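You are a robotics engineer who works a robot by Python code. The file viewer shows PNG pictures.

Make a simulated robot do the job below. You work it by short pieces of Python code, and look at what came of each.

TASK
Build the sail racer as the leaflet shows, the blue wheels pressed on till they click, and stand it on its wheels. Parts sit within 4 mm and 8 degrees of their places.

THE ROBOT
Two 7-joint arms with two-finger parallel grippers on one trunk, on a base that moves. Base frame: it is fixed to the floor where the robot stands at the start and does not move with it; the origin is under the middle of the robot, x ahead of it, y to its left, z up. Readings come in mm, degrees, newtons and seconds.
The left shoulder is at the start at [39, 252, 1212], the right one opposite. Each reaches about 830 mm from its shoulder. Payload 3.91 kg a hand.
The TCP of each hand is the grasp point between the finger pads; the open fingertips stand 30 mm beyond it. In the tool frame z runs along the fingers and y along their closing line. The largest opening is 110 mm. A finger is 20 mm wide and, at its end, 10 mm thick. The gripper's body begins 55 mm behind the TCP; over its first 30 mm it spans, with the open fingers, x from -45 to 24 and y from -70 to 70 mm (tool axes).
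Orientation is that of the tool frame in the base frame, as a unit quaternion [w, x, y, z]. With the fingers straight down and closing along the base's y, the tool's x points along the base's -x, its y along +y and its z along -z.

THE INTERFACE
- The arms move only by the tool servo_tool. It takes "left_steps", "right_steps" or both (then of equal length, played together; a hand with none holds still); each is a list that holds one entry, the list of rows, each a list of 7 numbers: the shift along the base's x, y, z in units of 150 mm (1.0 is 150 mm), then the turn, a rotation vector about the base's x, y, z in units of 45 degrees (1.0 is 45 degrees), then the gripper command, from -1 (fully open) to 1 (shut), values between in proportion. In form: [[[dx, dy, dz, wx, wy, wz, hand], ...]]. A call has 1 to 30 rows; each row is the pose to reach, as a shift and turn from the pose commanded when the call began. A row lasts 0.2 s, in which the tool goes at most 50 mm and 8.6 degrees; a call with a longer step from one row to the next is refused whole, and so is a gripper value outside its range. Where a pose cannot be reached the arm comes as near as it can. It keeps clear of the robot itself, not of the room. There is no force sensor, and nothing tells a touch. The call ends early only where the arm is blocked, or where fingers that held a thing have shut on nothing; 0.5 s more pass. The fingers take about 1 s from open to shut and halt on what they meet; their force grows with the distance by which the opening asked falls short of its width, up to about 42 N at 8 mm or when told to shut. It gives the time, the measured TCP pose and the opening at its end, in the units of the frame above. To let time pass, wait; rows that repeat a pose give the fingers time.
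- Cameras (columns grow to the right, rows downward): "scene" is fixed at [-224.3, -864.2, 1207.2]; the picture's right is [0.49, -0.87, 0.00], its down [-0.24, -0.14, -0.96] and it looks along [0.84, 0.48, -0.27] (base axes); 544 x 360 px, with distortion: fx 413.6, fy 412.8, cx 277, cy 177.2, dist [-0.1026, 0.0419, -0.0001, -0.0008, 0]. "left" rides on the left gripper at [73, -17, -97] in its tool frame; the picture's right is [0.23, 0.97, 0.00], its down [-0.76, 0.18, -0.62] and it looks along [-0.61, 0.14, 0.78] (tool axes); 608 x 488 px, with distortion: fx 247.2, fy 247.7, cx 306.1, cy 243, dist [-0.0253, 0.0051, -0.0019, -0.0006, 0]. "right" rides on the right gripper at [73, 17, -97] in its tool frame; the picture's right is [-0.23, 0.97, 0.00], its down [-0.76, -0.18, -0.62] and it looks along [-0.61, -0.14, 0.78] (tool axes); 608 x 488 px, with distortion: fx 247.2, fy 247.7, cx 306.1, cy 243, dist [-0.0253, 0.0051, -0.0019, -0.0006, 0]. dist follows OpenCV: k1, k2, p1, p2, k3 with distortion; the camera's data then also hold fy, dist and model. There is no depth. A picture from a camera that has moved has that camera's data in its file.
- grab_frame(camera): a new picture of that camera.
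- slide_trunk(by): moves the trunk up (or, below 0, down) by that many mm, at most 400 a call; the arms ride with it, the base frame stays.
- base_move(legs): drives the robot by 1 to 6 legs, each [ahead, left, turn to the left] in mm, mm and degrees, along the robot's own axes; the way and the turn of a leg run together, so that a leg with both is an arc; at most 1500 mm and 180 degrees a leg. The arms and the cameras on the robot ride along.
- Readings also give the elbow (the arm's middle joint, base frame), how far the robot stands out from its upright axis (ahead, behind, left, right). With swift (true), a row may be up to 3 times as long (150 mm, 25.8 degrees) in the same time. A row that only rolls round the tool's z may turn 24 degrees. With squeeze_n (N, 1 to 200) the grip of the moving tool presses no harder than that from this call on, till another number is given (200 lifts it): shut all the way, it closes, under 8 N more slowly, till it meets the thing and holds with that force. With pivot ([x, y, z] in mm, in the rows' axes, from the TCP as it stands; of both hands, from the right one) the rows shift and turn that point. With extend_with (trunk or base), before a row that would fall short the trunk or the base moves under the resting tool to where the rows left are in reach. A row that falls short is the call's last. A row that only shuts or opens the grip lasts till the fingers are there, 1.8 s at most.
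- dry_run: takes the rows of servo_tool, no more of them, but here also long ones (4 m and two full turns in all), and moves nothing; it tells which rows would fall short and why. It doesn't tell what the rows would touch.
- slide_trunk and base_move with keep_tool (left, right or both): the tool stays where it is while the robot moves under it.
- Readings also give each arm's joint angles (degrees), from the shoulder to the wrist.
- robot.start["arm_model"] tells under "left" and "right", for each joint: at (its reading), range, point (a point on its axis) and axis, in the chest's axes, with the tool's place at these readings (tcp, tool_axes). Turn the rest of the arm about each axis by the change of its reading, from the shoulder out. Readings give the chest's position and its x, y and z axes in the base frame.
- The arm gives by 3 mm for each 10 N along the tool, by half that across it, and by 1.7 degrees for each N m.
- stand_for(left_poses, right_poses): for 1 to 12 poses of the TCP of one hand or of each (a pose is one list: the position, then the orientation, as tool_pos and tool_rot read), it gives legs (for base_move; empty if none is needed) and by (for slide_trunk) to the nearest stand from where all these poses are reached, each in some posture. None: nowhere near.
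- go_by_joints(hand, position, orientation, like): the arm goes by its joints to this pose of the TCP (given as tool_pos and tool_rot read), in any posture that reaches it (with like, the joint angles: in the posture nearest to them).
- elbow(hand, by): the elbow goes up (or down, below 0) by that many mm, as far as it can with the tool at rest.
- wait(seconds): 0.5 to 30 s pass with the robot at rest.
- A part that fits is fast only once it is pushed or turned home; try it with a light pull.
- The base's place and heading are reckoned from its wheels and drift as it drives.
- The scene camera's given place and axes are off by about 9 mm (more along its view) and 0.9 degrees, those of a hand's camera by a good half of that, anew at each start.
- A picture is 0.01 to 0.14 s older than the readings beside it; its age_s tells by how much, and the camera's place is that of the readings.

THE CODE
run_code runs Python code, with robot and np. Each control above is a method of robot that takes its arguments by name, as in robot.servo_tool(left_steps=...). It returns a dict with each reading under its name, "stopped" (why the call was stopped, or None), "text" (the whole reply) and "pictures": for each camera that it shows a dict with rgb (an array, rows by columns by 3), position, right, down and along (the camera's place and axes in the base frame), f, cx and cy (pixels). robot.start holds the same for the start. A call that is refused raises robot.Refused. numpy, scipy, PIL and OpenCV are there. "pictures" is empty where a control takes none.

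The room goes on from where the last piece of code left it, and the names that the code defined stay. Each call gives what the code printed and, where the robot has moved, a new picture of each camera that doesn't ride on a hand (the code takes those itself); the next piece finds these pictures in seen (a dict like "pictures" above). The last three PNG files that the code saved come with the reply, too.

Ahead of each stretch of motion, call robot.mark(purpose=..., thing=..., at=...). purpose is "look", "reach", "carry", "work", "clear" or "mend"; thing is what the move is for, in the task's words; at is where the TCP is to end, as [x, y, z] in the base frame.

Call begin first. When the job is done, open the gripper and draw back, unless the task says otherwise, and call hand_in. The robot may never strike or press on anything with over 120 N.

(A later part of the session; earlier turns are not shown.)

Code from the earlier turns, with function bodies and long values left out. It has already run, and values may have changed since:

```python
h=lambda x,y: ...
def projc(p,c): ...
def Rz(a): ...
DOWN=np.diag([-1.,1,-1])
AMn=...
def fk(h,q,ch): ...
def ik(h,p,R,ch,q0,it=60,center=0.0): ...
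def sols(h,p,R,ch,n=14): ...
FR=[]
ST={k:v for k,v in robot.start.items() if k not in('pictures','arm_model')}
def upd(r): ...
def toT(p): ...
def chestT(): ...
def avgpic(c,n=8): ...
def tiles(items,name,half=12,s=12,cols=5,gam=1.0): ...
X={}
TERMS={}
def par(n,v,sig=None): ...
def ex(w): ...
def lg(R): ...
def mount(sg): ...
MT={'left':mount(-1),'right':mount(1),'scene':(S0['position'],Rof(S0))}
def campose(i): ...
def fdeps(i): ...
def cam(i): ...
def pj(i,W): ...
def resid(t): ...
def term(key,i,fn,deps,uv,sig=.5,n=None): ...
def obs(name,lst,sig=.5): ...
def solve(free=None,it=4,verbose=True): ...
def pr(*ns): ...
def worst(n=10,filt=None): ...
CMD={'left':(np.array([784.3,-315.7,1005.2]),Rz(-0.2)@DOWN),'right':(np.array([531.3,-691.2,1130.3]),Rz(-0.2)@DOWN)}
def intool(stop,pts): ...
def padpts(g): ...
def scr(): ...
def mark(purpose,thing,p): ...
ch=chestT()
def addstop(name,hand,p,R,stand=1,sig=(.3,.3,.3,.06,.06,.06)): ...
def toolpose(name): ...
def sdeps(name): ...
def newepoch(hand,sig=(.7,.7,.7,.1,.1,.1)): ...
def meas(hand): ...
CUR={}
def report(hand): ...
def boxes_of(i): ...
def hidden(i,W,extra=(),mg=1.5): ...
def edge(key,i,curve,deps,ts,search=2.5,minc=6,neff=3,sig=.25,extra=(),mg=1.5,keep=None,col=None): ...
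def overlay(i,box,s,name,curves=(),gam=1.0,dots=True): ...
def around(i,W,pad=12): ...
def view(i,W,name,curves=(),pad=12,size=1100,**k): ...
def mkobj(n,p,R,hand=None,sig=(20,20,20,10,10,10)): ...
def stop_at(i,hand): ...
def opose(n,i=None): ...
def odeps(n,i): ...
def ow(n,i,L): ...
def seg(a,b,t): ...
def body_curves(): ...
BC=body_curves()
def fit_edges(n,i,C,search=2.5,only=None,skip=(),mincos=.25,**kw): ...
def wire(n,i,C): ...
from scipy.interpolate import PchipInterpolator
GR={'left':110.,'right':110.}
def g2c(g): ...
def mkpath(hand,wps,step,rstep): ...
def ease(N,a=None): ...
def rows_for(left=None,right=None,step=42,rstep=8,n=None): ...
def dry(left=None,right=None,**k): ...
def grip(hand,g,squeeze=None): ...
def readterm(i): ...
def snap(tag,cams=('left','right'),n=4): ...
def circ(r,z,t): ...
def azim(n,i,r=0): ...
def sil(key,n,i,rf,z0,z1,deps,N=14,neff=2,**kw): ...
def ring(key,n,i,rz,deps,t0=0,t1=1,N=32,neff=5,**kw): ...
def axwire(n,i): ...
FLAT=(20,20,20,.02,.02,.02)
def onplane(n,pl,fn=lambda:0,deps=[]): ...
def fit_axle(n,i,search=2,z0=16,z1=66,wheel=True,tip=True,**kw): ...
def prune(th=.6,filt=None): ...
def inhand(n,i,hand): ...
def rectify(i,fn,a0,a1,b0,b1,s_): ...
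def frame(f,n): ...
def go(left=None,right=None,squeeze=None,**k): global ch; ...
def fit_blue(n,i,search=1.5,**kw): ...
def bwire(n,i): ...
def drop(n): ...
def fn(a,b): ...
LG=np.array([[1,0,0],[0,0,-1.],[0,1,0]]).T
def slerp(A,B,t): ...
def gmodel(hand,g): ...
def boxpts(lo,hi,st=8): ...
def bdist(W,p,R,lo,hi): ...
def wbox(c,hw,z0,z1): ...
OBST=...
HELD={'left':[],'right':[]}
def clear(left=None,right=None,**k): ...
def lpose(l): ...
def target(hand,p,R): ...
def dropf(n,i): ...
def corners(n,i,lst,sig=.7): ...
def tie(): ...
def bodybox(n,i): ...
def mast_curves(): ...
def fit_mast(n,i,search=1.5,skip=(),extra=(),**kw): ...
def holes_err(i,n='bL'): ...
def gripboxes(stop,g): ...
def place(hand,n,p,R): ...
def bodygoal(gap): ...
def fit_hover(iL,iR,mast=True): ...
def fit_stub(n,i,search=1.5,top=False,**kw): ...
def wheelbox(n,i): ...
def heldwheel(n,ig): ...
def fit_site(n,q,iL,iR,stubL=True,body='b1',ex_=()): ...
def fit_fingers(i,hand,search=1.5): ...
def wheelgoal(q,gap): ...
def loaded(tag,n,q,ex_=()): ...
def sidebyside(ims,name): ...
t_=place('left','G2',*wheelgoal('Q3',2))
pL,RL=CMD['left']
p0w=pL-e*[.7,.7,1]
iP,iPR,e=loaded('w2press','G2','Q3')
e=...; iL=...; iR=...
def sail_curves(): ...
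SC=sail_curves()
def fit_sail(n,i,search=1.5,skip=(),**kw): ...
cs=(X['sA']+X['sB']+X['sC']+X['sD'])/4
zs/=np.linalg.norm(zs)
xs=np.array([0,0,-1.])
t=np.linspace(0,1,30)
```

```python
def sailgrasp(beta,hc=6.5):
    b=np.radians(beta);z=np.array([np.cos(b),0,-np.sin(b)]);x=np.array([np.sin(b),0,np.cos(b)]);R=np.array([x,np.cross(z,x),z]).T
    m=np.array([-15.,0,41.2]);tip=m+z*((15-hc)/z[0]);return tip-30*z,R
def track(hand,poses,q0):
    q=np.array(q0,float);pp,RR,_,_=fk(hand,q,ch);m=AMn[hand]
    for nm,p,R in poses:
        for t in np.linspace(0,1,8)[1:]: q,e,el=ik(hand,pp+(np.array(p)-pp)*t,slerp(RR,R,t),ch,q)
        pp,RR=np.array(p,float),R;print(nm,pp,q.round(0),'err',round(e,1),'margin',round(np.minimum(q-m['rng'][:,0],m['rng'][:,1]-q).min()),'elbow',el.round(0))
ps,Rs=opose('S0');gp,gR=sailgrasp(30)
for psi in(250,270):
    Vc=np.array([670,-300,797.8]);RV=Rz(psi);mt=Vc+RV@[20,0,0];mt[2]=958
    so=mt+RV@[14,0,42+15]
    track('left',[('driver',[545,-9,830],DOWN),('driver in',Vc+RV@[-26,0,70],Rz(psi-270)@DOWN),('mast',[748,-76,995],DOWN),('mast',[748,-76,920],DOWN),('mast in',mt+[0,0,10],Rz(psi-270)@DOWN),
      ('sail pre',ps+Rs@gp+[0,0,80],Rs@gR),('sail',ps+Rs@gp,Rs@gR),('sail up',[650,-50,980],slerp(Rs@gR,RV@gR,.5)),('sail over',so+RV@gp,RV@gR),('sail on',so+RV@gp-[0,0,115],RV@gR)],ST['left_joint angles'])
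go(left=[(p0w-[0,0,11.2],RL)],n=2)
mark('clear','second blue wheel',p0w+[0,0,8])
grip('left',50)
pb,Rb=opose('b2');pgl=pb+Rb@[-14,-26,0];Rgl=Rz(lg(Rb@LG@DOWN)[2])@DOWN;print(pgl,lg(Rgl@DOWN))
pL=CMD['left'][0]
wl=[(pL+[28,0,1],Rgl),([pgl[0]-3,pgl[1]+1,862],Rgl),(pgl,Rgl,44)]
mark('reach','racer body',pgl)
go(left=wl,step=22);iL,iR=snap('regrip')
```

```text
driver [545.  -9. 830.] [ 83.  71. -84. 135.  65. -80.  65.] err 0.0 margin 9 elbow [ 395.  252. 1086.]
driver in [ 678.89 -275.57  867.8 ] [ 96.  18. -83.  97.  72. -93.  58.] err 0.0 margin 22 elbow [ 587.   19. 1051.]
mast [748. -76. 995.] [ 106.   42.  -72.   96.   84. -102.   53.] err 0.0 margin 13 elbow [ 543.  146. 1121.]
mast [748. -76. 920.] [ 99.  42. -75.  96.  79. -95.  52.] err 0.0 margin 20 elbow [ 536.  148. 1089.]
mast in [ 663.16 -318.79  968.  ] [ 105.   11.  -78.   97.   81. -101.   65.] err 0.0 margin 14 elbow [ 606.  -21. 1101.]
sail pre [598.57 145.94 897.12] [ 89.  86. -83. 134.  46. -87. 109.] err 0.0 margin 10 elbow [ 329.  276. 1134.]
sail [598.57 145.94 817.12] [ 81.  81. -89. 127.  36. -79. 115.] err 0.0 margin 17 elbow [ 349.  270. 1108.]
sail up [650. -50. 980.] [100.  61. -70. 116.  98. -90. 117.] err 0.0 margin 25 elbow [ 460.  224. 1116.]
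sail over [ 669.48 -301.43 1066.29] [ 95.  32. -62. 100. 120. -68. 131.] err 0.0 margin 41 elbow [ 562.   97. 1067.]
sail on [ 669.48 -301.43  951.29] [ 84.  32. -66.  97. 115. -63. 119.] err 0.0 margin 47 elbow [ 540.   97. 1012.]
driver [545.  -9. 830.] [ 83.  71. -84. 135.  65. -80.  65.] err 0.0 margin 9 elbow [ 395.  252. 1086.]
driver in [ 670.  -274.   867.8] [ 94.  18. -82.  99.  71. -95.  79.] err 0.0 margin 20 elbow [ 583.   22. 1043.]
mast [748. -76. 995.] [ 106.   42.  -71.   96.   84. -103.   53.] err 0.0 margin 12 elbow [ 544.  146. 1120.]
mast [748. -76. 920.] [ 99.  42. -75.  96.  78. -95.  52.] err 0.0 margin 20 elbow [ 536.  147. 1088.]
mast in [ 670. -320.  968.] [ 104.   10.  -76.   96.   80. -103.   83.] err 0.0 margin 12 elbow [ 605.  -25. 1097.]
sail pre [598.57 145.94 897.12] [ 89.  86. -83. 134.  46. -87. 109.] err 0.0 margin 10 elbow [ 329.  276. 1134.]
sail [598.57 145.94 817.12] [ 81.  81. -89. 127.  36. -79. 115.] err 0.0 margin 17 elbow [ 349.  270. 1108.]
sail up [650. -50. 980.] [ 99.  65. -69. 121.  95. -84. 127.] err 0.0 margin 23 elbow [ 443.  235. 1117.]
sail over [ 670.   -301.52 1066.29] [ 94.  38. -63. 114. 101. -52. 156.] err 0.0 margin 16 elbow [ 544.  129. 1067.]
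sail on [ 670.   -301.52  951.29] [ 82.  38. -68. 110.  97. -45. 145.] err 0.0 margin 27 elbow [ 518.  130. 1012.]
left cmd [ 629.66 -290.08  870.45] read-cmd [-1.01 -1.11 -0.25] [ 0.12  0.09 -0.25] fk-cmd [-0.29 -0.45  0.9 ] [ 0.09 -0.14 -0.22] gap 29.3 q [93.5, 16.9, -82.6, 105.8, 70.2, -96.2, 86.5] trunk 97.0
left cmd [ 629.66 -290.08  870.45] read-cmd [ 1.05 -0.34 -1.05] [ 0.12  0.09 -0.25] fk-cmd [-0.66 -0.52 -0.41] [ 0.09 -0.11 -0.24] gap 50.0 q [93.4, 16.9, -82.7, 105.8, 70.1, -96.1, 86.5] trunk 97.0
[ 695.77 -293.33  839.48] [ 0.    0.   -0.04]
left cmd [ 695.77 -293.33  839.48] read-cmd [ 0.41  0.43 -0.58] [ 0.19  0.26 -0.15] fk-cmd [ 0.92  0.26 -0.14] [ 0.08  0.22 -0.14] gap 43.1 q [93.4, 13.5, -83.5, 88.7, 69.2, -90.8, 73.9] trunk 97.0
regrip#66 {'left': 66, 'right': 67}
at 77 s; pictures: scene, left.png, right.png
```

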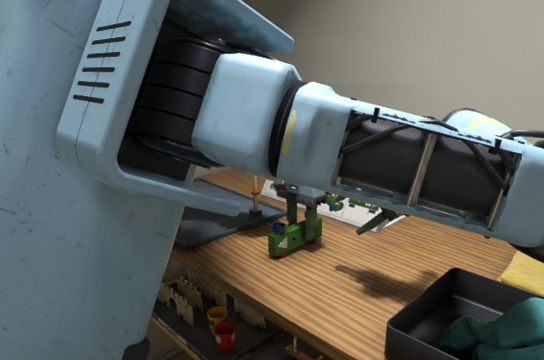

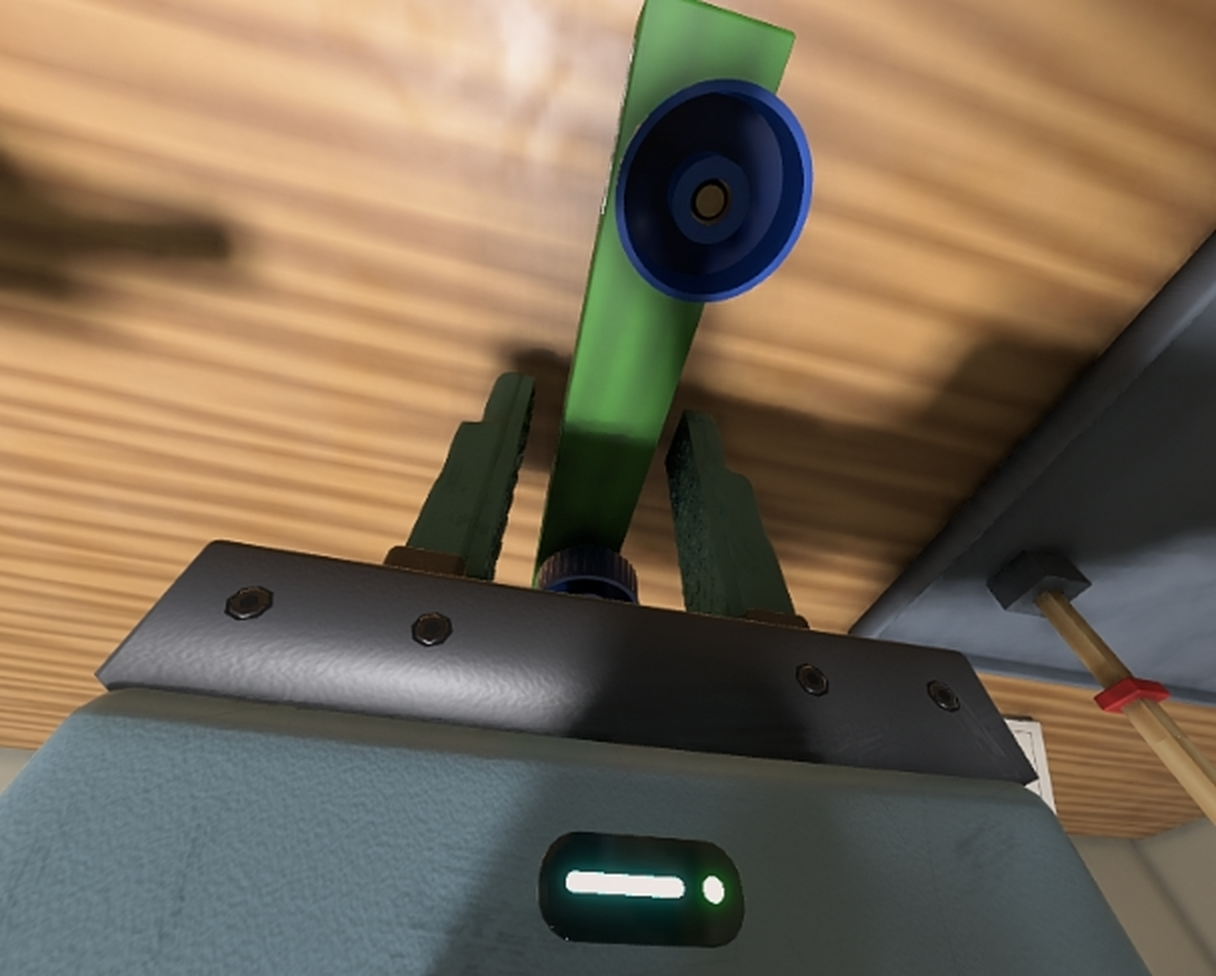

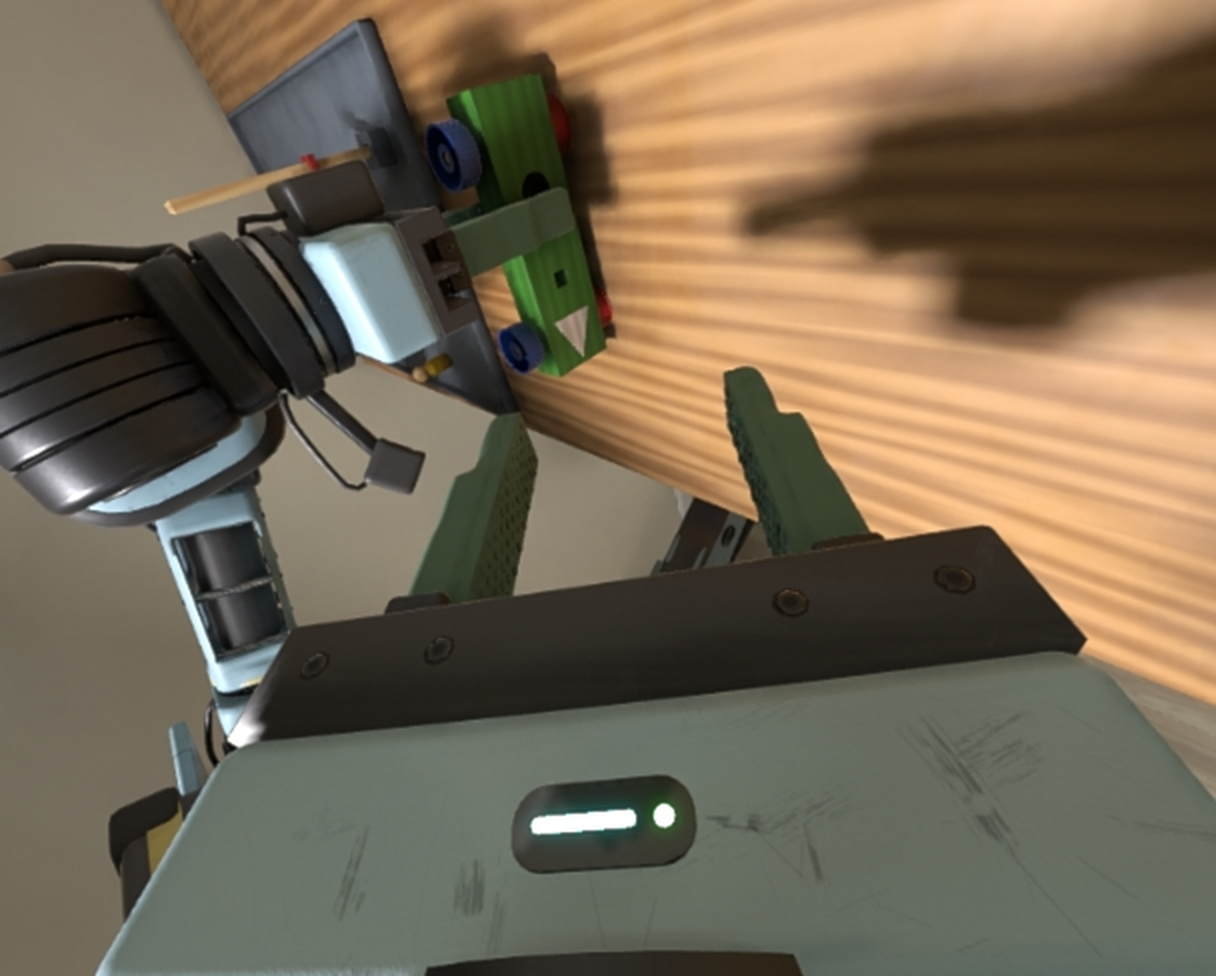

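```python
grip('left',0,200)
for k in('P1','P2','body'): OBST.pop(k,None)
HELD['left']=[(np.array([-61,-12,4.]),np.array([89,12,48.])),(np.array([51,-11,-13.]),np.array([81,19,65.])),(np.array([-53,-11,-13.]),np.array([-23,19,65.]))]
a,b=toolpose(CUR['right']);HR2=b@DOWN;Hc2=a+40*b[:,2]-HR2@[21,0,20.5]
pL,RL=CMD['left'];RE=HR2@LG;pE=Hc2+HR2@[-14,-26,0];print(pE)
wl=[(pL+[0,-3,28],RL),([694,-360,885],slerp(RL,RE,.6)),(pE,RE)]
c_=clear(left=wl)
if dry(left=wl) and c_[('left','hand')][0]>8:
    mark('carry','racer',pE)
    go(left=wl);iL,iR=snap('hand2')
    mkobj('bL2',[14,0,26],LG.T,hand='left',sig=(2,.2,1,.2,1.5,.3))
    def wheelboxes(n,i):
        p,R=opose(n,i);return [(p,R,np.array([f-15,min(sg*23,sg*39),-19.]),np.array([f+15,max(sg*23,sg*39),11.])) for f in(-52,52) for sg in(-1,1)]
    for srch in(4,2.5,1.5):
        fit_edges('bL2',iL,BC,min(srch,2.5),mg=.5,skip=('ah',),extra=wheelboxes('bL2',iL));fit_edges('bL2',iR,BC,srch,skip=('ah',),extra=wheelboxes('bL2',iR),mg=.5);solve(verbose=False)
    worst(filt=lambda k:k[0]=='bL2');pr('bL2',CUR['left']);p_,R_=inhand('bL2',iR,'right');print(p_,lg(R_@DOWN))
    view(iR,np.vstack(wire('bL2',iR,BC)),'a.png',gam=.7,size=1200)
```

```text
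left cmd [ 695.77 -293.33  839.48] read-cmd [ 1.43  0.55 -0.58] [ 0.08  0.24 -0.15] fk-cmd [ 0.48 -0.03  0.05] [ 0.04  0.21 -0.24] gap 23.3 q [93.4, 13.5, -83.5, 88.8, 69.2, -90.8, 73.9] trunk 97.0
[ 694.57 -412.83  908.62]
clearances {('left', 'table'): (7.4, 0), ('left', 'hand'): (16.5, 10)}
rows 11 every row is in reach
left cmd [ 694.57 -412.83  908.62] read-cmd [-0.63 -0.98 -0.32] [-0.07  0.34 -0.13] fk-cmd [ 0.53  1.01 -1.06] [-0.05  0.22 -0.11] gap 23.3 q [81.9, 13.1, -66.5, 92.2, 74.9, -61.8, 65.8] trunk 97.0
hand2#68 {'left': 68, 'right': 69}
[(0.44, ('bL2', 69, ('e', 1, -1, 1))), (0.39, ('bL2', 69, ('e', 0, 1, 1))), (0.31, ('bL2', 69, ('dh',))), (0.19, ('bL2', 68, ('e', 0, -1, -1))), (0.19, ('bL2', 69, ('e', 0, -1, 1))), (0.16, ('bL2', 69, ('tr', 0))), (0.13, ('bL2', 69, ('sq', 3))), (0.13, ('bL2', 69, ('sq', 1))), (0.08, ('bL2', 69, ('sq', 2))), (0.08, ('bL2', 69, ('e', 1, 1, 1)))] median 0.13
bL2 [15.6  -0.08 25.97  0.01 -0.32  0.01] +- [0.13 0.13 0.49 0.19 0.19 0.12]
s68 [ 0.13 -0.11 -0.06 -0.02  0.23 -0.04] +- [0.31 0.32 0.33 0.07 0.07 0.07]
[19.51 -0.06 60.5 ] [-0.1  -0.05 -0.12]
at 80 s; pictures: scene, left.png, right.png, a.png
```

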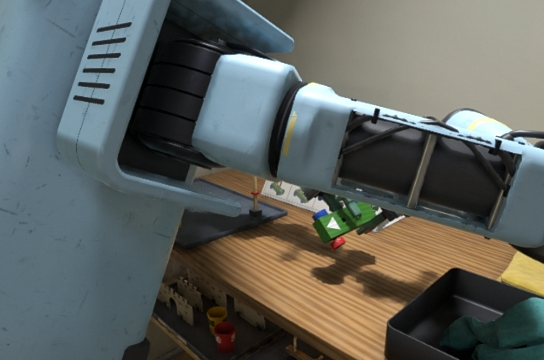

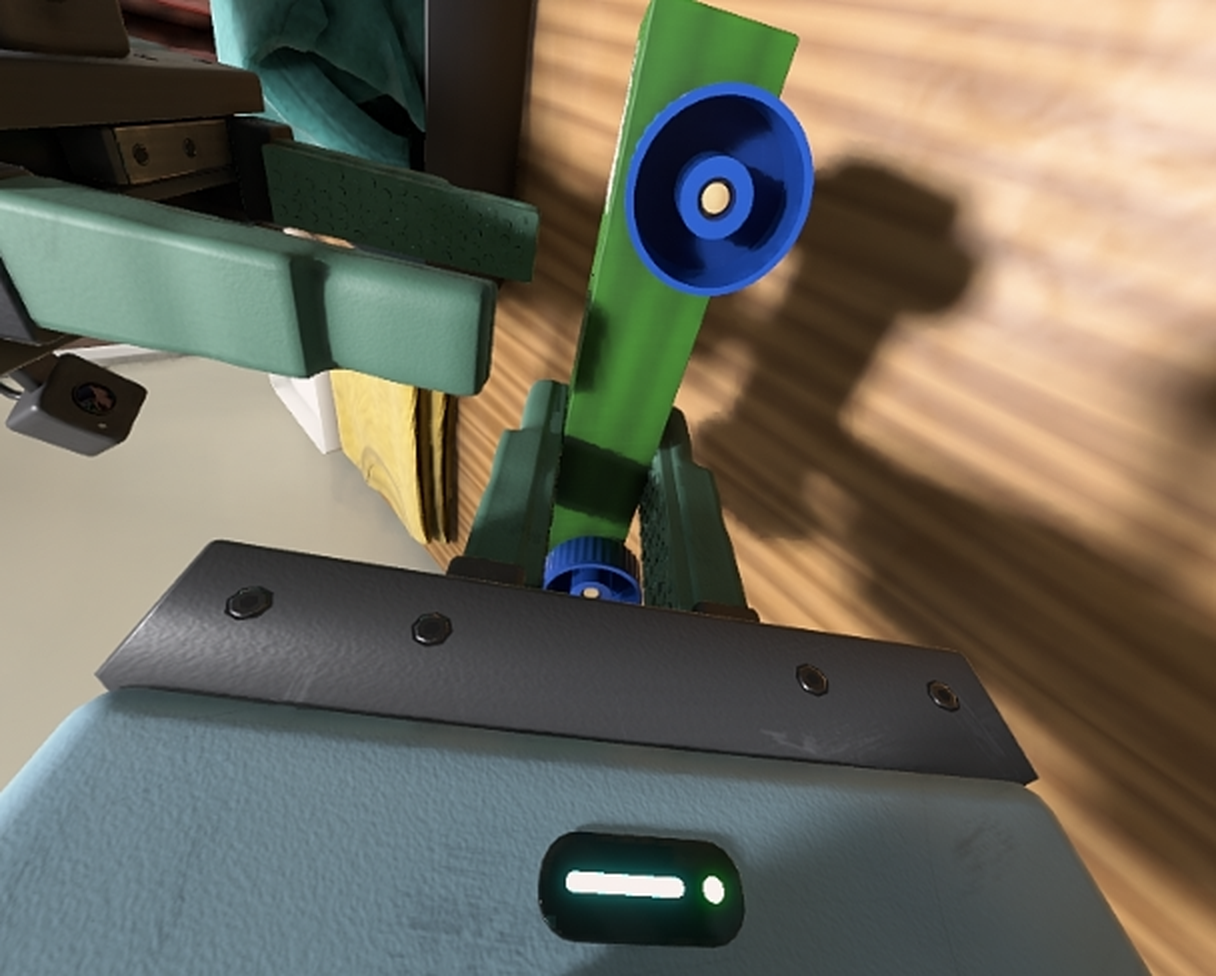

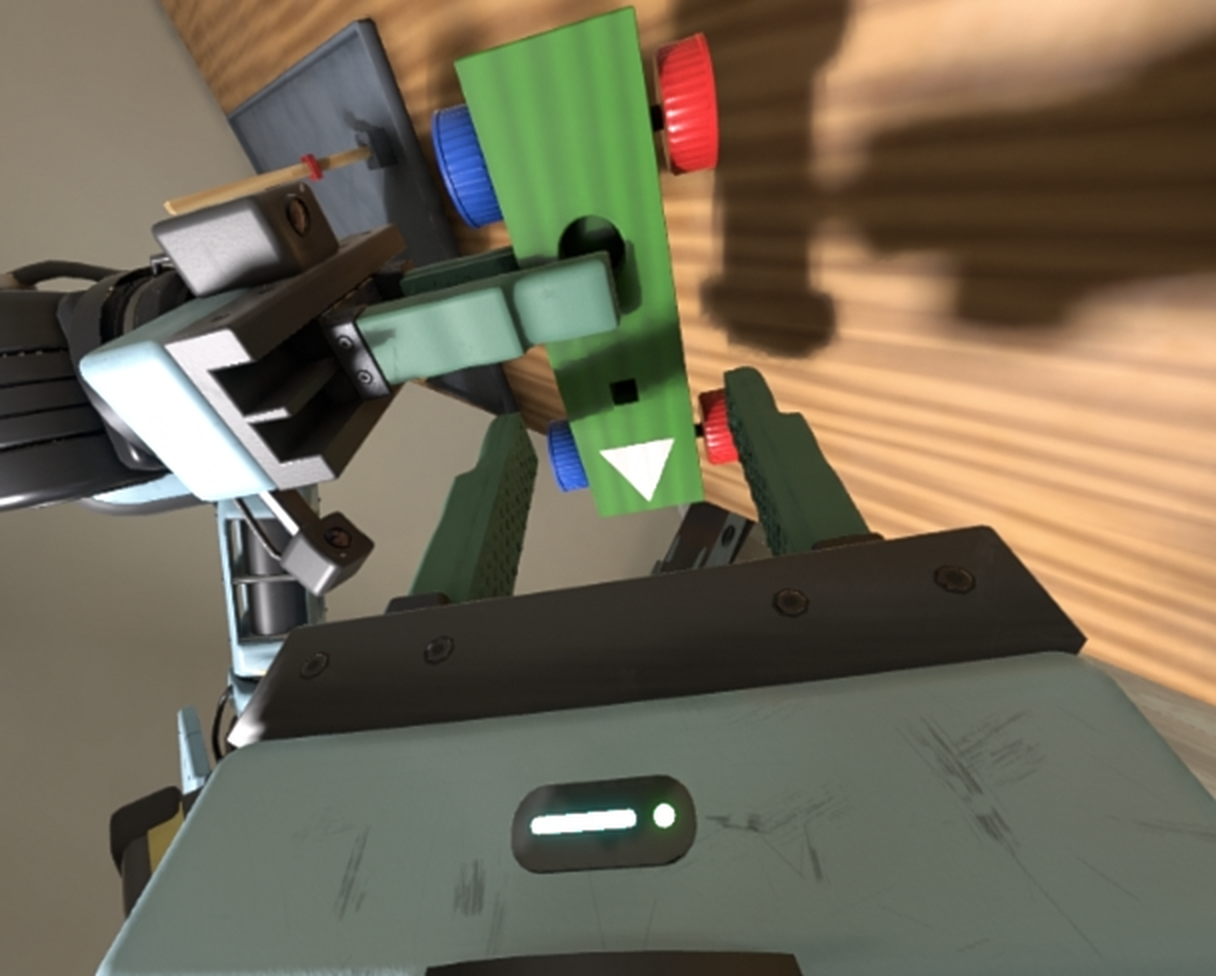

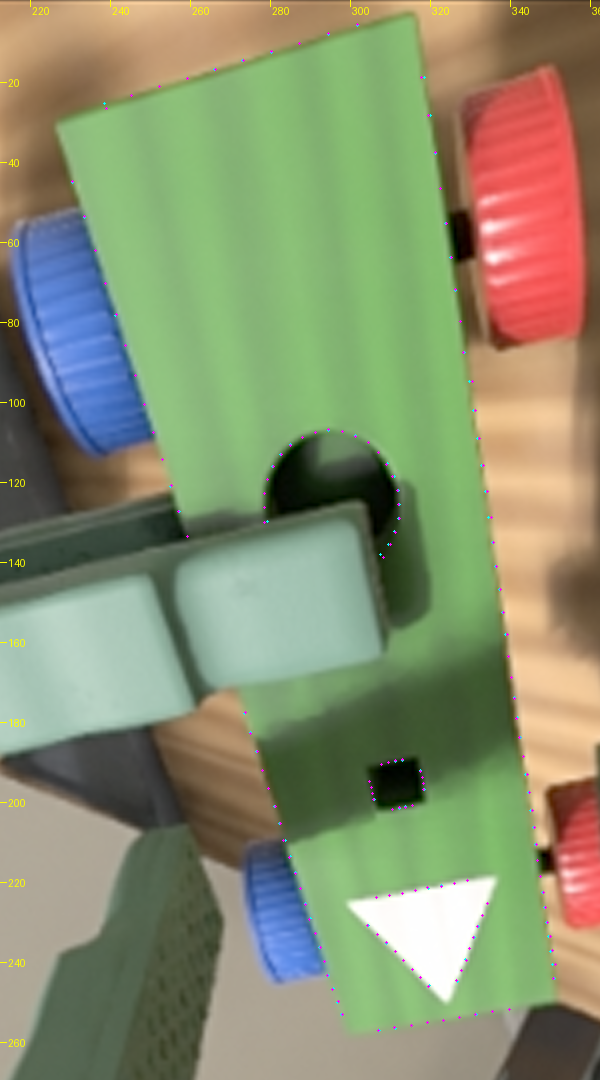

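```python
def mkpath(hand,wps,step,rstep):
    p0,R0=CMD[hand];K=[np.r_[0,0,0,0,0,0,GR[hand]]];T=[0];Rp=R0
    for w in wps:
        p,R=np.array(w[0],float),w[1];g=w[2] if len(w)>2 else K[-1][6]
        k=np.r_[p-p0,lg(R@R0.T),g];T.append(T[-1]+max(np.linalg.norm(k[:3]-K[-1][:3])/step,np.linalg.norm(lg(R@Rp.T))/rstep,w[3] if len(w)>3 else .2));K.append(k);Rp=R
    return PchipInterpolator(np.array(T)/T[-1],np.array(K)),T[-1]
RVIEW=CMD['right']
pR,RR=CMD['right'];pt=pR+40*RR[:,2]-1.0*RR[:,0]
mark('reach','racer',pt)
go(right=[(pt,RR,58)],step=20)
grip('right',0,200)
mark('clear','racer',CMD['left'][0]-55*CMD['left'][1][:,2])
grip('left',44)
HELD['left']=[];HELD['right']=[(np.array([-55,-22,8.5]),np.array([96,22,32.5])),(np.array([57,-39,9.5]),np.array([88,39,39.5])),(np.array([-47,-39,9.5]),np.array([-16,39,39.5]))]
Vc=np.array([670,-320,797.6]);RV=Rz(250);pV=Vc+RV@[20.5,0,20.5];RVt=RV@DOWN
pL,RL=CMD['left'];pR,RR=CMD['right']
pD=np.r_[X['head'][:2],782.7+30+16]
wl=[(pL-55*RL[:,2],RL,44,2),([640,-220,945],slerp(RL,DOWN,.6),44),([565,-50,905],DOWN,42),(pD+[0,0,45],DOWN,40,2)]
wr=[(pR,RR,0,3),([660,-400,868],slerp(RR,RVt,.55)),(pV+[0,0,16],RVt),(pV+[0,0,4],RVt,0,1)]
c_=clear(left=wl,right=wr)
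if dry(left=wl,right=wr):
    mark('carry','racer onto its wheels',pV)
    go(left=wl,right=wr);iL,iR=snap('upright')
```

```text
right cmd [ 657.   -444.57  904.57] read-cmd [ 1.   -0.69 -0.27] [-0.15  0.13 -0.12] fk-cmd [-0.46  0.91 -0.56] [-0.21  0.11 -0.03] gap 58.9 q [87.7, 56.2, -76.9, 114.3, -77.9, 51.5, 45.4] trunk 97.0
right cmd [ 657.   -444.57  904.57] read-cmd [ 1.09 -0.98 -0.77] [-0.15  0.13 -0.12] fk-cmd [ 0.31  0.39 -0.91] [-0.29  0.04 -0.12] gap 43.8 q [87.7, 56.2, -76.9, 114.2, -78.0, 51.5, 45.4] trunk 97.0
left cmd [ 694.57 -412.83  908.62] read-cmd [-0.79 -0.83 -0.32] [ 0.2   0.28 -0.09] fk-cmd [ 0.08  1.05 -1.71] [ 0.04  0.23 -0.16] gap 44.3 q [81.9, 13.1, -66.6, 92.2, 74.9, -61.8, 65.8] trunk 97.0
clearances {('left', 'hand'): (4.0, 1), ('right', 'hand'): (4.0, 1), ('right', 'table'): (5.1, 20), ('left', 'driver'): (17.1, 20)}
rows 21 every row is in reach
left cmd [545.33  -9.33 873.7 ] read-cmd [ 0.23 -0.57 -0.7 ] [ 0.1   0.13 -0.06] fk-cmd [-0.55  0.9  -1.69] [ 0.01  0.07 -0.12] gap 41.4 q [81.6, 72.7, -74.1, 138.1, 71.6, -86.4, 64.7] trunk 97.0
right cmd [ 662.99 -339.26  822.1 ] read-cmd [ 0.81 -0.23 -0.8 ] [-0.08  0.08 -0.3 ] fk-cmd [ 0.96  0.67 -1.24] [-0.02  0.02 -0.32] gap 43.8 q [101.0, 18.0, -97.6, 97.5, -105.0, 80.2, 11.8] trunk 97.0
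upright#70 {'left': 70, 'right': 71}
at 88 s; pictures: scene, left.png, right.png
```

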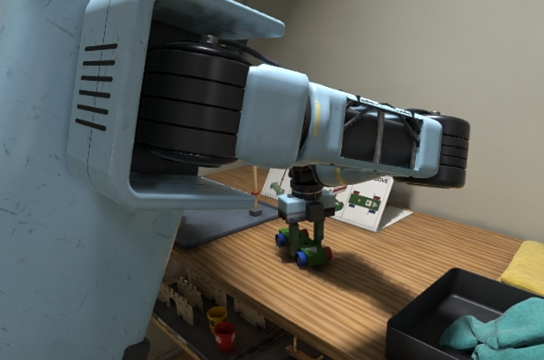

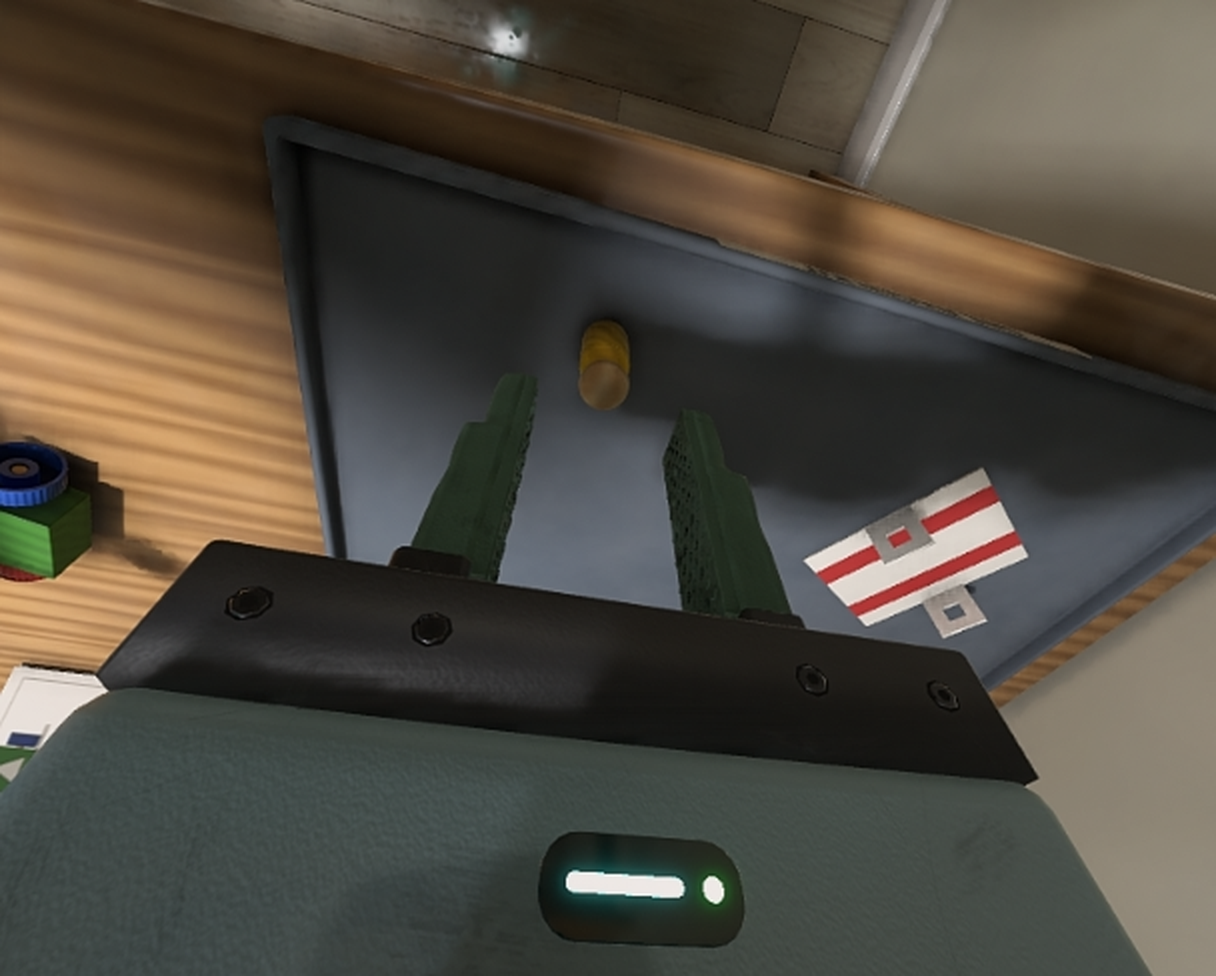

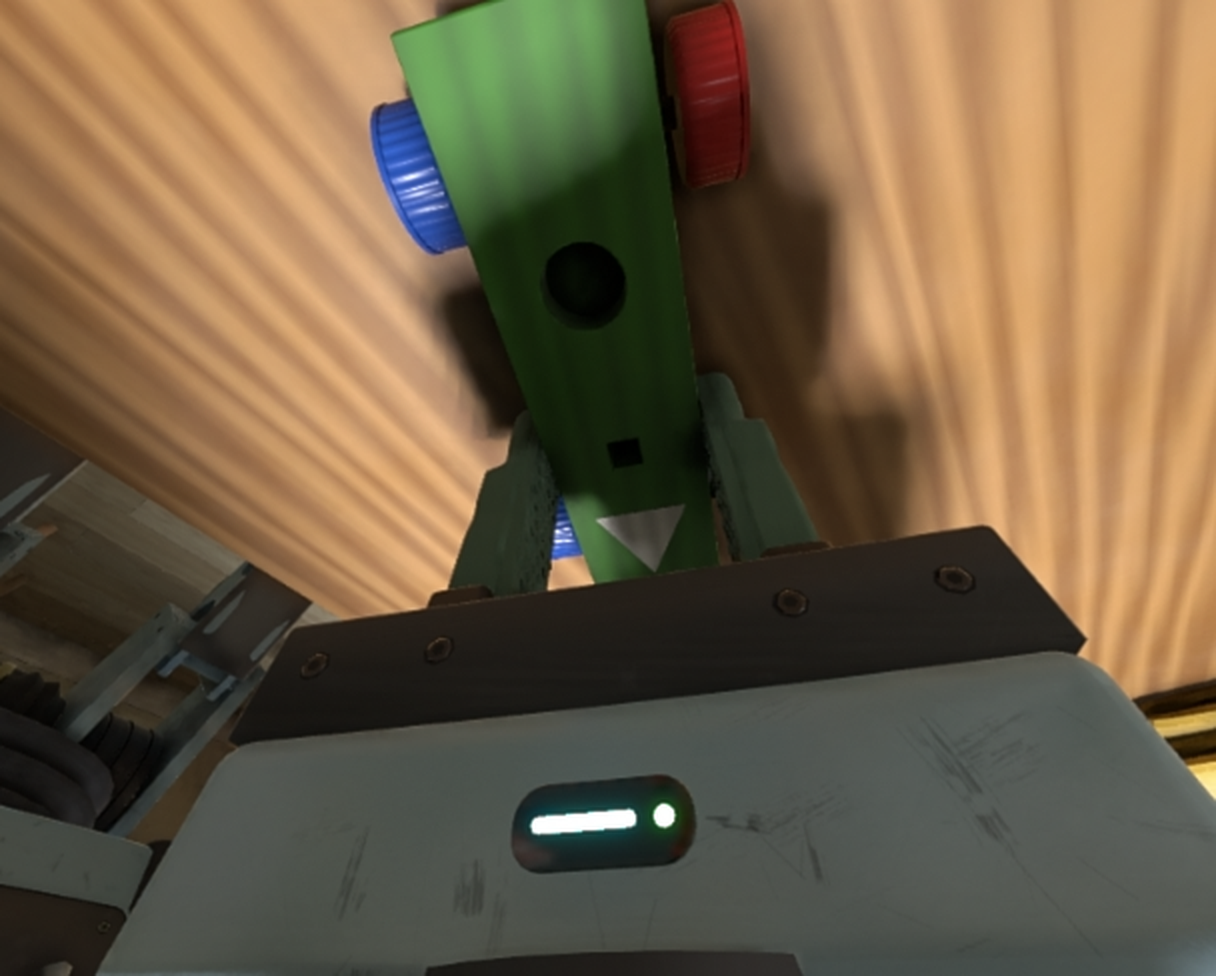

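```python
mkobj('bR2',[20.5,0,20.5],DOWN,hand='right',sig=(2,.2,1,.3,1.5,.3))
par('dd',[9,8,38],[.5,1,3])
def fit_driver(n,i,search=1.5,z0=3,z1=22,head=True,bottom=True,**kw):
    D=lambda:X['dd']
    sil('side',n,i,lambda:D()[0],z0,z1,['dd'],search=search,N=10,**kw)
    if bottom: ring('bot',n,i,lambda:(D()[0],1.),['dd'],-.22,.22,N=14,neff=2,search=search,**kw)
    if head:
        p,R=opose(n,i);c=(campose(i)[0]-p)@R-[0,0,D()[2]];d=np.linalg.norm(c);c/=d;e1=np.cross(c,[0,0,1]);e1/=np.linalg.norm(e1);e2=np.cross(e1,c)
        edge((n,i,('head',)),i,lambda t:ow(n,i,np.array([0,0,D()[2]])+D()[1]*(np.outer(np.cos(t),e1)+np.outer(np.sin(t),e2))),['dd']+odeps(n,i),np.linspace(.15,np.pi-.15,18),search,neff=3,**kw)
for srch in(2.5,1.5,1.2):
    fit_edges('bR2',iR,BC,srch,skip=('ah',),mg=.5,minc=4);fit_driver('D0',iL,srch,minc=4);fit_driver('D0',8,1.5);fit_sail('S0',iL,min(srch,1.5));solve(verbose=False)
prune();solve();pr('bR2','D0','dd',CUR['left'],CUR['right'],'ztab');onplane('D0','ztray');solve();pr('D0','dd')
print(opose('bR2',iR)[0],lg(opose('bR2',iR)[1]@RV.T))
view(iL,ow('D0',iL,[[0,0,0],[0,0,48]]),'a.png',pad=22,size=700,gam=.6)
Vc[2]=X['ztab'][0]+18.8
t_=place('right','bR2',Vc,RV);print(t_[0]-CMD['right'][0])
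assert -6<t_[0][2]-CMD['right'][0][2]<-1.5
go(right=[t_+(0,1),(t_[0]+RV@[0,2,0],t_[1],0,1)],n=4)
mark('clear','racer',t_[0]+[0,0,50])
grip('right',64);HELD['right']=[]
_,iV=snap('stood')
```

```text
pruned [('bR2', 71, ('e', 1, -1, 1)), ('S0', 70, ('h', -1, 1, 0))]
cost 1721.1 terms 902
bR2 [21.55 -0.16 20.73 -0.12  0.15  0.02] +- [0.17 0.09 0.28 0.27 0.18 0.07]
D0 [545.6   -9.24 783.77   0.     0.    -0.  ] +- [0.25 0.21 0.53 0.02 0.02 0.02]
dd [ 9.04  8.38 36.53] +- [0.07 0.19 0.57]
s70 [-0.21  0.1  -0.1   0.08  0.02  0.01] +- [0.28 0.22 0.26 0.06 0.07 0.06]
s71 [-0.18  0.03 -0.06 -0.05  0.06 -0.28] +- [0.37 0.37 0.37 0.08 0.08 0.08]
ztab [778.82] +- [0.23]
cost 1725.0 terms 903
D0 [545.56  -9.3  782.85   0.     0.    -0.  ] +- [0.25 0.21 0.28 0.02 0.02 0.02]
dd [ 9.01  8.4  37.07] +- [0.07 0.19 0.52]
[ 670.94 -319.02  800.92] [ 0.05 -0.09 -0.31]
[-0.8  -1.   -3.24]
right cmd [ 664.07 -340.95  818.86] read-cmd [ 0.47 -0.51  0.54] [ 0.05 -0.09 -0.21] fk-cmd [ 0.2   0.39 -1.6 ] [ 0.    0.03 -0.14] gap 43.8 q [100.7, 18.2, -97.8, 97.3, -105.2, 79.9, 11.0] trunk 97.0
right cmd [ 664.07 -340.95  818.86] read-cmd [ 0.48 -0.19  1.54] [ 0.05 -0.09 -0.21] fk-cmd [ 1.01  0.44 -0.36] [-0.   -0.08 -0.16] gap 64.1 q [100.8, 18.2, -97.7, 97.3, -105.2, 80.0, 11.0] trunk 97.0
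stood#72 {'left': 72, 'right': 73}
at 89 s; pictures: scene, a.png, left.png, right.png
```

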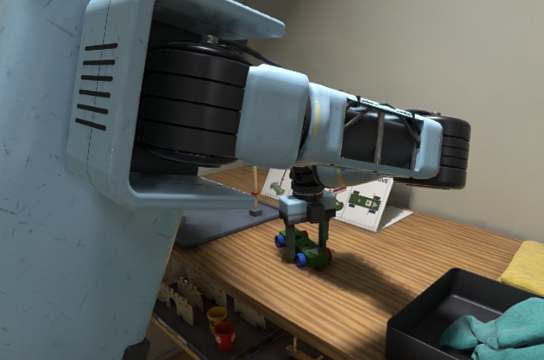

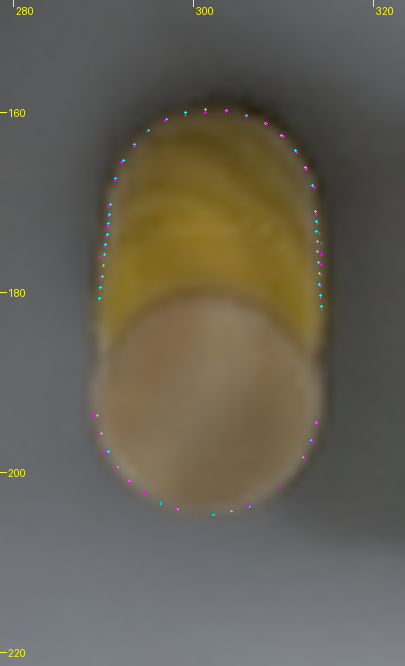

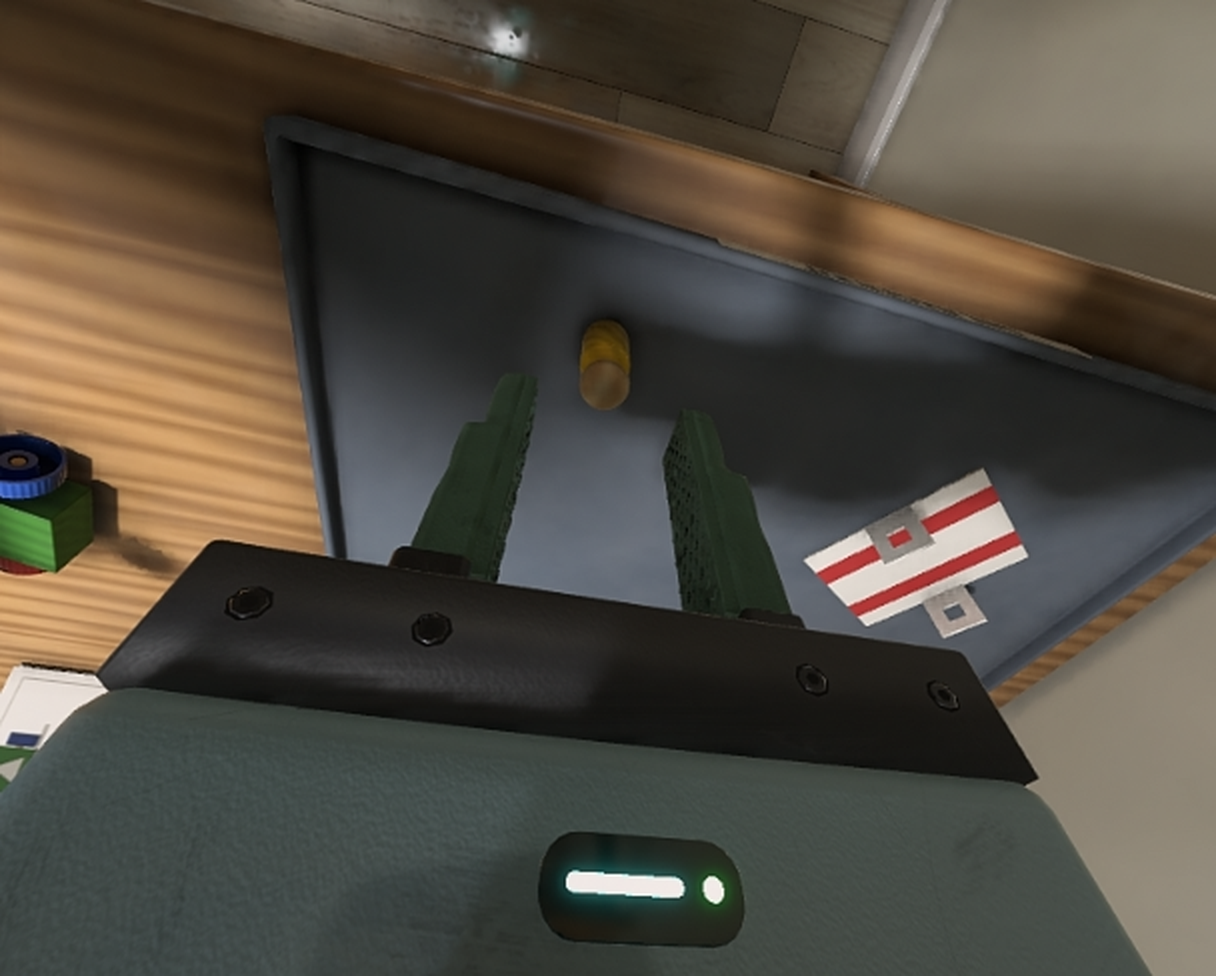

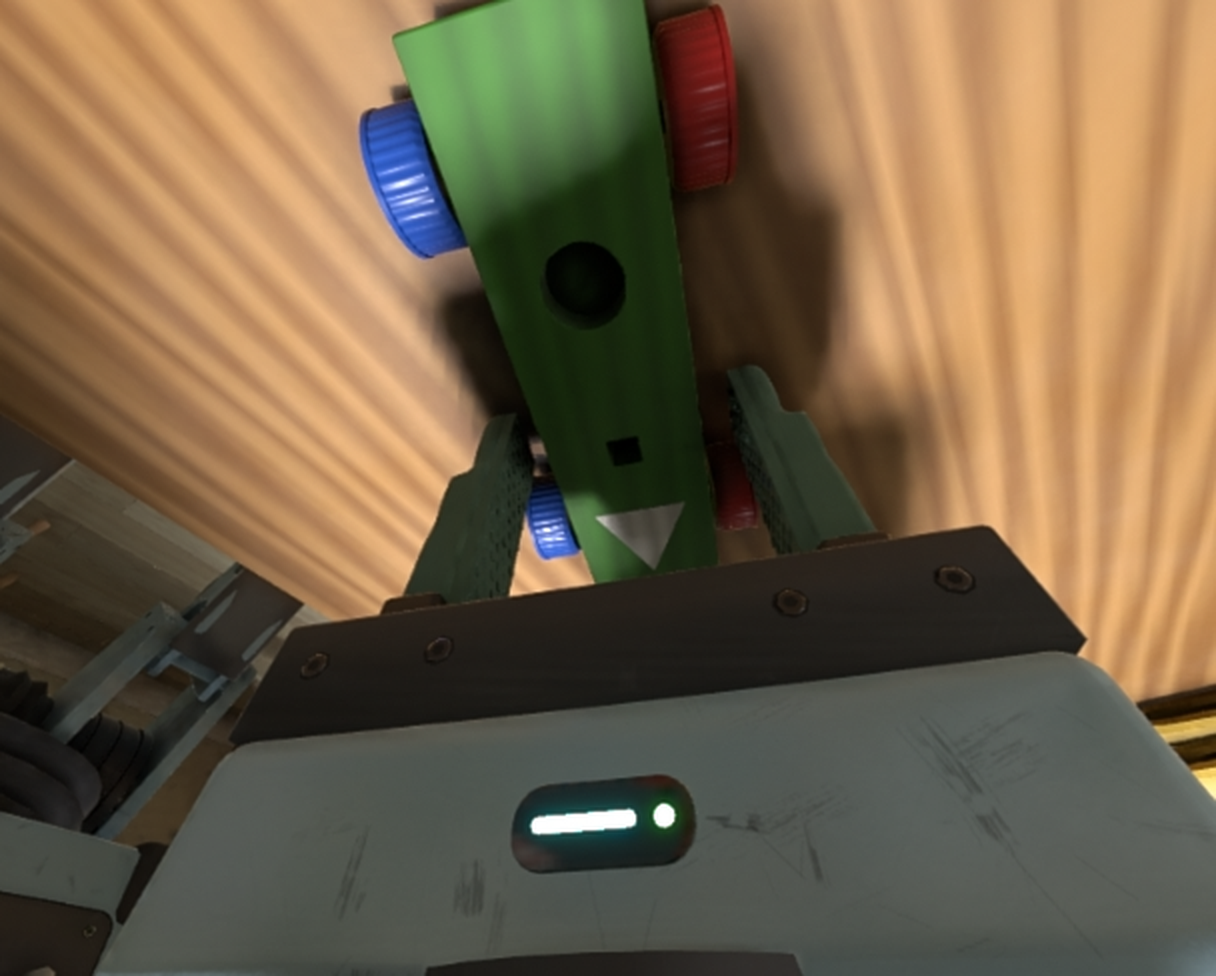

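```python
pb,Rb=opose('bR2',iV);mkobj('V0',pb,RV,sig=(3,3,2,.15,.1,2));onplane('V0','ztab',lambda:18.8);TERMS[('on','V0')]['sig']=.3
for srch in(2,1.2): fit_edges('V0',iV,BC,srch,skip=('ah',),mg=.5,minc=4);solve(verbose=False)
pr('V0')
t=np.linspace(0,1,40)
ims=[]
for n,i in(('bR',25),('b0',4),('b0',11)):
    cs=[ow(n,i,circ(9.3,12-d,t)+[-26,0,0]) for d in(8,12,16)]
    ims.append(view(i,np.vstack(cs),None,cs,pad=8,size=520,dots=False,gam=.6))
sidebyside(ims,'a.png')
W=ow('V0',None,[[20,0,12],[-26,0,12],[20,0,70],[20,0,160],[20,0,180],[-26,0,40]])
for cand in([650,-495,940],[625,-495,940],[610,-490,935]):
    p,R=np.array(cand,float),RVIEW[1];m=X['m_right'];pc=p+R@(MT['right'][0]+m[:3]);Rc=R@MT['right'][1]@ex(m[3:]);print(cand,pc,projc(FR[iV]['pic'],(W-pc)@Rc).round(0).tolist())
    track('right',[('view',p,R)],ST['right_joint angles'])
```

```text
V0 [ 671.77 -320.7   797.55    0.08   -0.02    0.19] +- [0.4  0.41 0.31 0.11 0.1  0.1 ]
[650, -495, 940] [ 729.67 -579.18 1004.92] [[292.0, 123.0], [265.0, 110.0], [252.0, 142.0], [171.0, 181.0], [149.0, 192.0], [247.0, 117.0]]
view [ 650. -495.  940.] [ 89.  65. -74. 116. -69.  56.  39.] err 0.0 margin 28 elbow [ 430. -846. 1089.]
[625, -495, 940] [ 704.67 -579.18 1004.92] [[286.0, 99.0], [259.0, 87.0], [243.0, 117.0], [155.0, 153.0], [130.0, 164.0], [239.0, 94.0]]
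view [ 625. -495.  940.] [ 89.  68. -74. 122. -71.  54.  41.] err 0.0 margin 22 elbow [ 415. -854. 1094.]
[610, -490, 935] [ 689.67 -574.18  999.92] [[281.0, 85.0], [253.0, 72.0], [235.0, 101.0], [139.0, 137.0], [112.0, 148.0], [232.0, 79.0]]
view [ 610. -490.  935.] [ 88.  69. -75. 125. -73.  52.  43.] err 0.0 margin 19 elbow [ 409. -857. 1094.]
at 89 s; pictures: a.png
```

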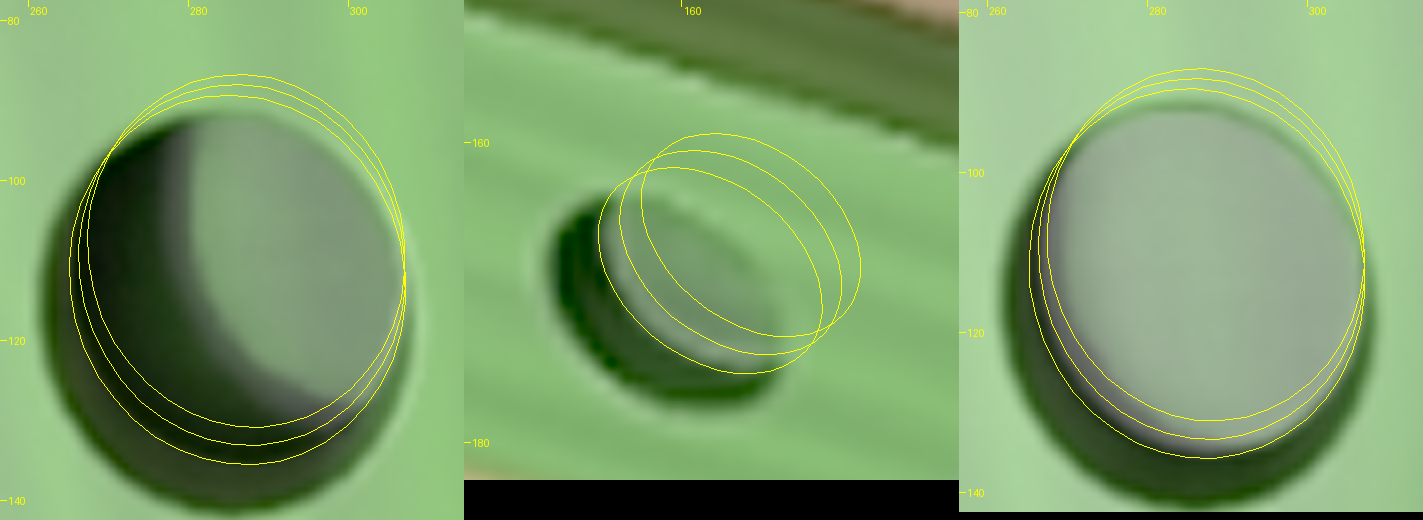

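```python
pb,Rb=opose('V0');OBST['racer']=(pb,Rb,np.array([-75,-22,-19.]),np.array([75,22,12.]));OBST.pop('driver')
pR,RR=CMD['right'];RVIEW=(np.array([640,-495,940.]),RVIEW[1])
wr=[(pR+[0,0,42],RR,64,1.5),([652,-410,915],slerp(RR,RVIEW[1],.5)),RVIEW]
pD=target('left',X['D0'][:3]+[0,0,43],DOWN)[0]
wl=[(pD,DOWN,36)]
c_=clear(left=wl,right=wr)
if dry(left=wl,right=wr):
    mark('reach','driver',pD)
    go(left=wl,right=wr)
    grip('left',0,30)
    ig,igR=snap('dgrip')
    RD=Rz(-20)@DOWN;ph=ow('V0',None,[-26,0,12+43+14])[0]
    wl=[(pD+[3,-3,35],DOWN),([610,-150,885],Rz(-10)@DOWN),(ph+[-6,12,10],RD),(ph,RD)]
    clear(left=wl)
    if dry(left=wl) and 14<ST['left_finger_gap']<19:
        mark('carry','driver',ph-[0,0,22])
        go(left=wl);iL,iR=snap('dhover')
```

```text
clearances {('right', 'table'): (17.9, 0), ('right', 'racer'): (9.6, 1), ('left', 'tray'): (15.3, 17), ('left', 'table'): (18.8, 17)}
rows 18 every row is in reach
left cmd [545.65  -9.56 826.27] read-cmd [0.27 0.2  0.23] [ 0.02 -0.11 -0.06] fk-cmd [ 0.63  0.97 -0.86] [ 0.14 -0.04  0.03] gap 35.4 q [76.2, 70.6, -77.2, 134.2, 64.1, -81.8, 64.3] trunk 97.0
right cmd [ 640. -495.  940.] read-cmd [ 0.3   0.98 -0.2 ] [-0.05  0.21  0.04] fk-cmd [ 0.33  1.05 -0.72] [0.01 0.19 0.13] gap 64.1 q [88.5, 65.6, -73.2, 118.2, -70.0, 55.5, 40.0] trunk 97.0
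left cmd [545.65  -9.56 826.27] read-cmd [0.3  0.1  0.23] [-0.02  0.11 -0.06] fk-cmd [ 0.63  0.95 -0.88] [ 0.14 -0.03  0.03] gap 16.5 q [76.2, 70.6, -77.2, 134.2, 64.1, -81.8, 64.3] trunk 97.0
dgrip#74 {'left': 74, 'right': 75}
clearances {('left', 'table'): (31.1, 0), ('left', 'tray'): (27.6, 0), ('left', 'racer'): (27.0, 11)}
rows 12 every row is in reach
left cmd [ 680.55 -296.33  866.58] read-cmd [ 0.14 -0.03  0.12] [-0.23  0.   -0.07] fk-cmd [-0.29  0.21 -1.22] [-0.15 -0.04 -0.05] gap 16.5 q [93.6, 14.0, -80.6, 94.1, 69.5, -95.0, 57.6] trunk 97.0
dhover#76 {'left': 76, 'right': 77}
at 97 s; pictures: scene, left.png, right.png
```

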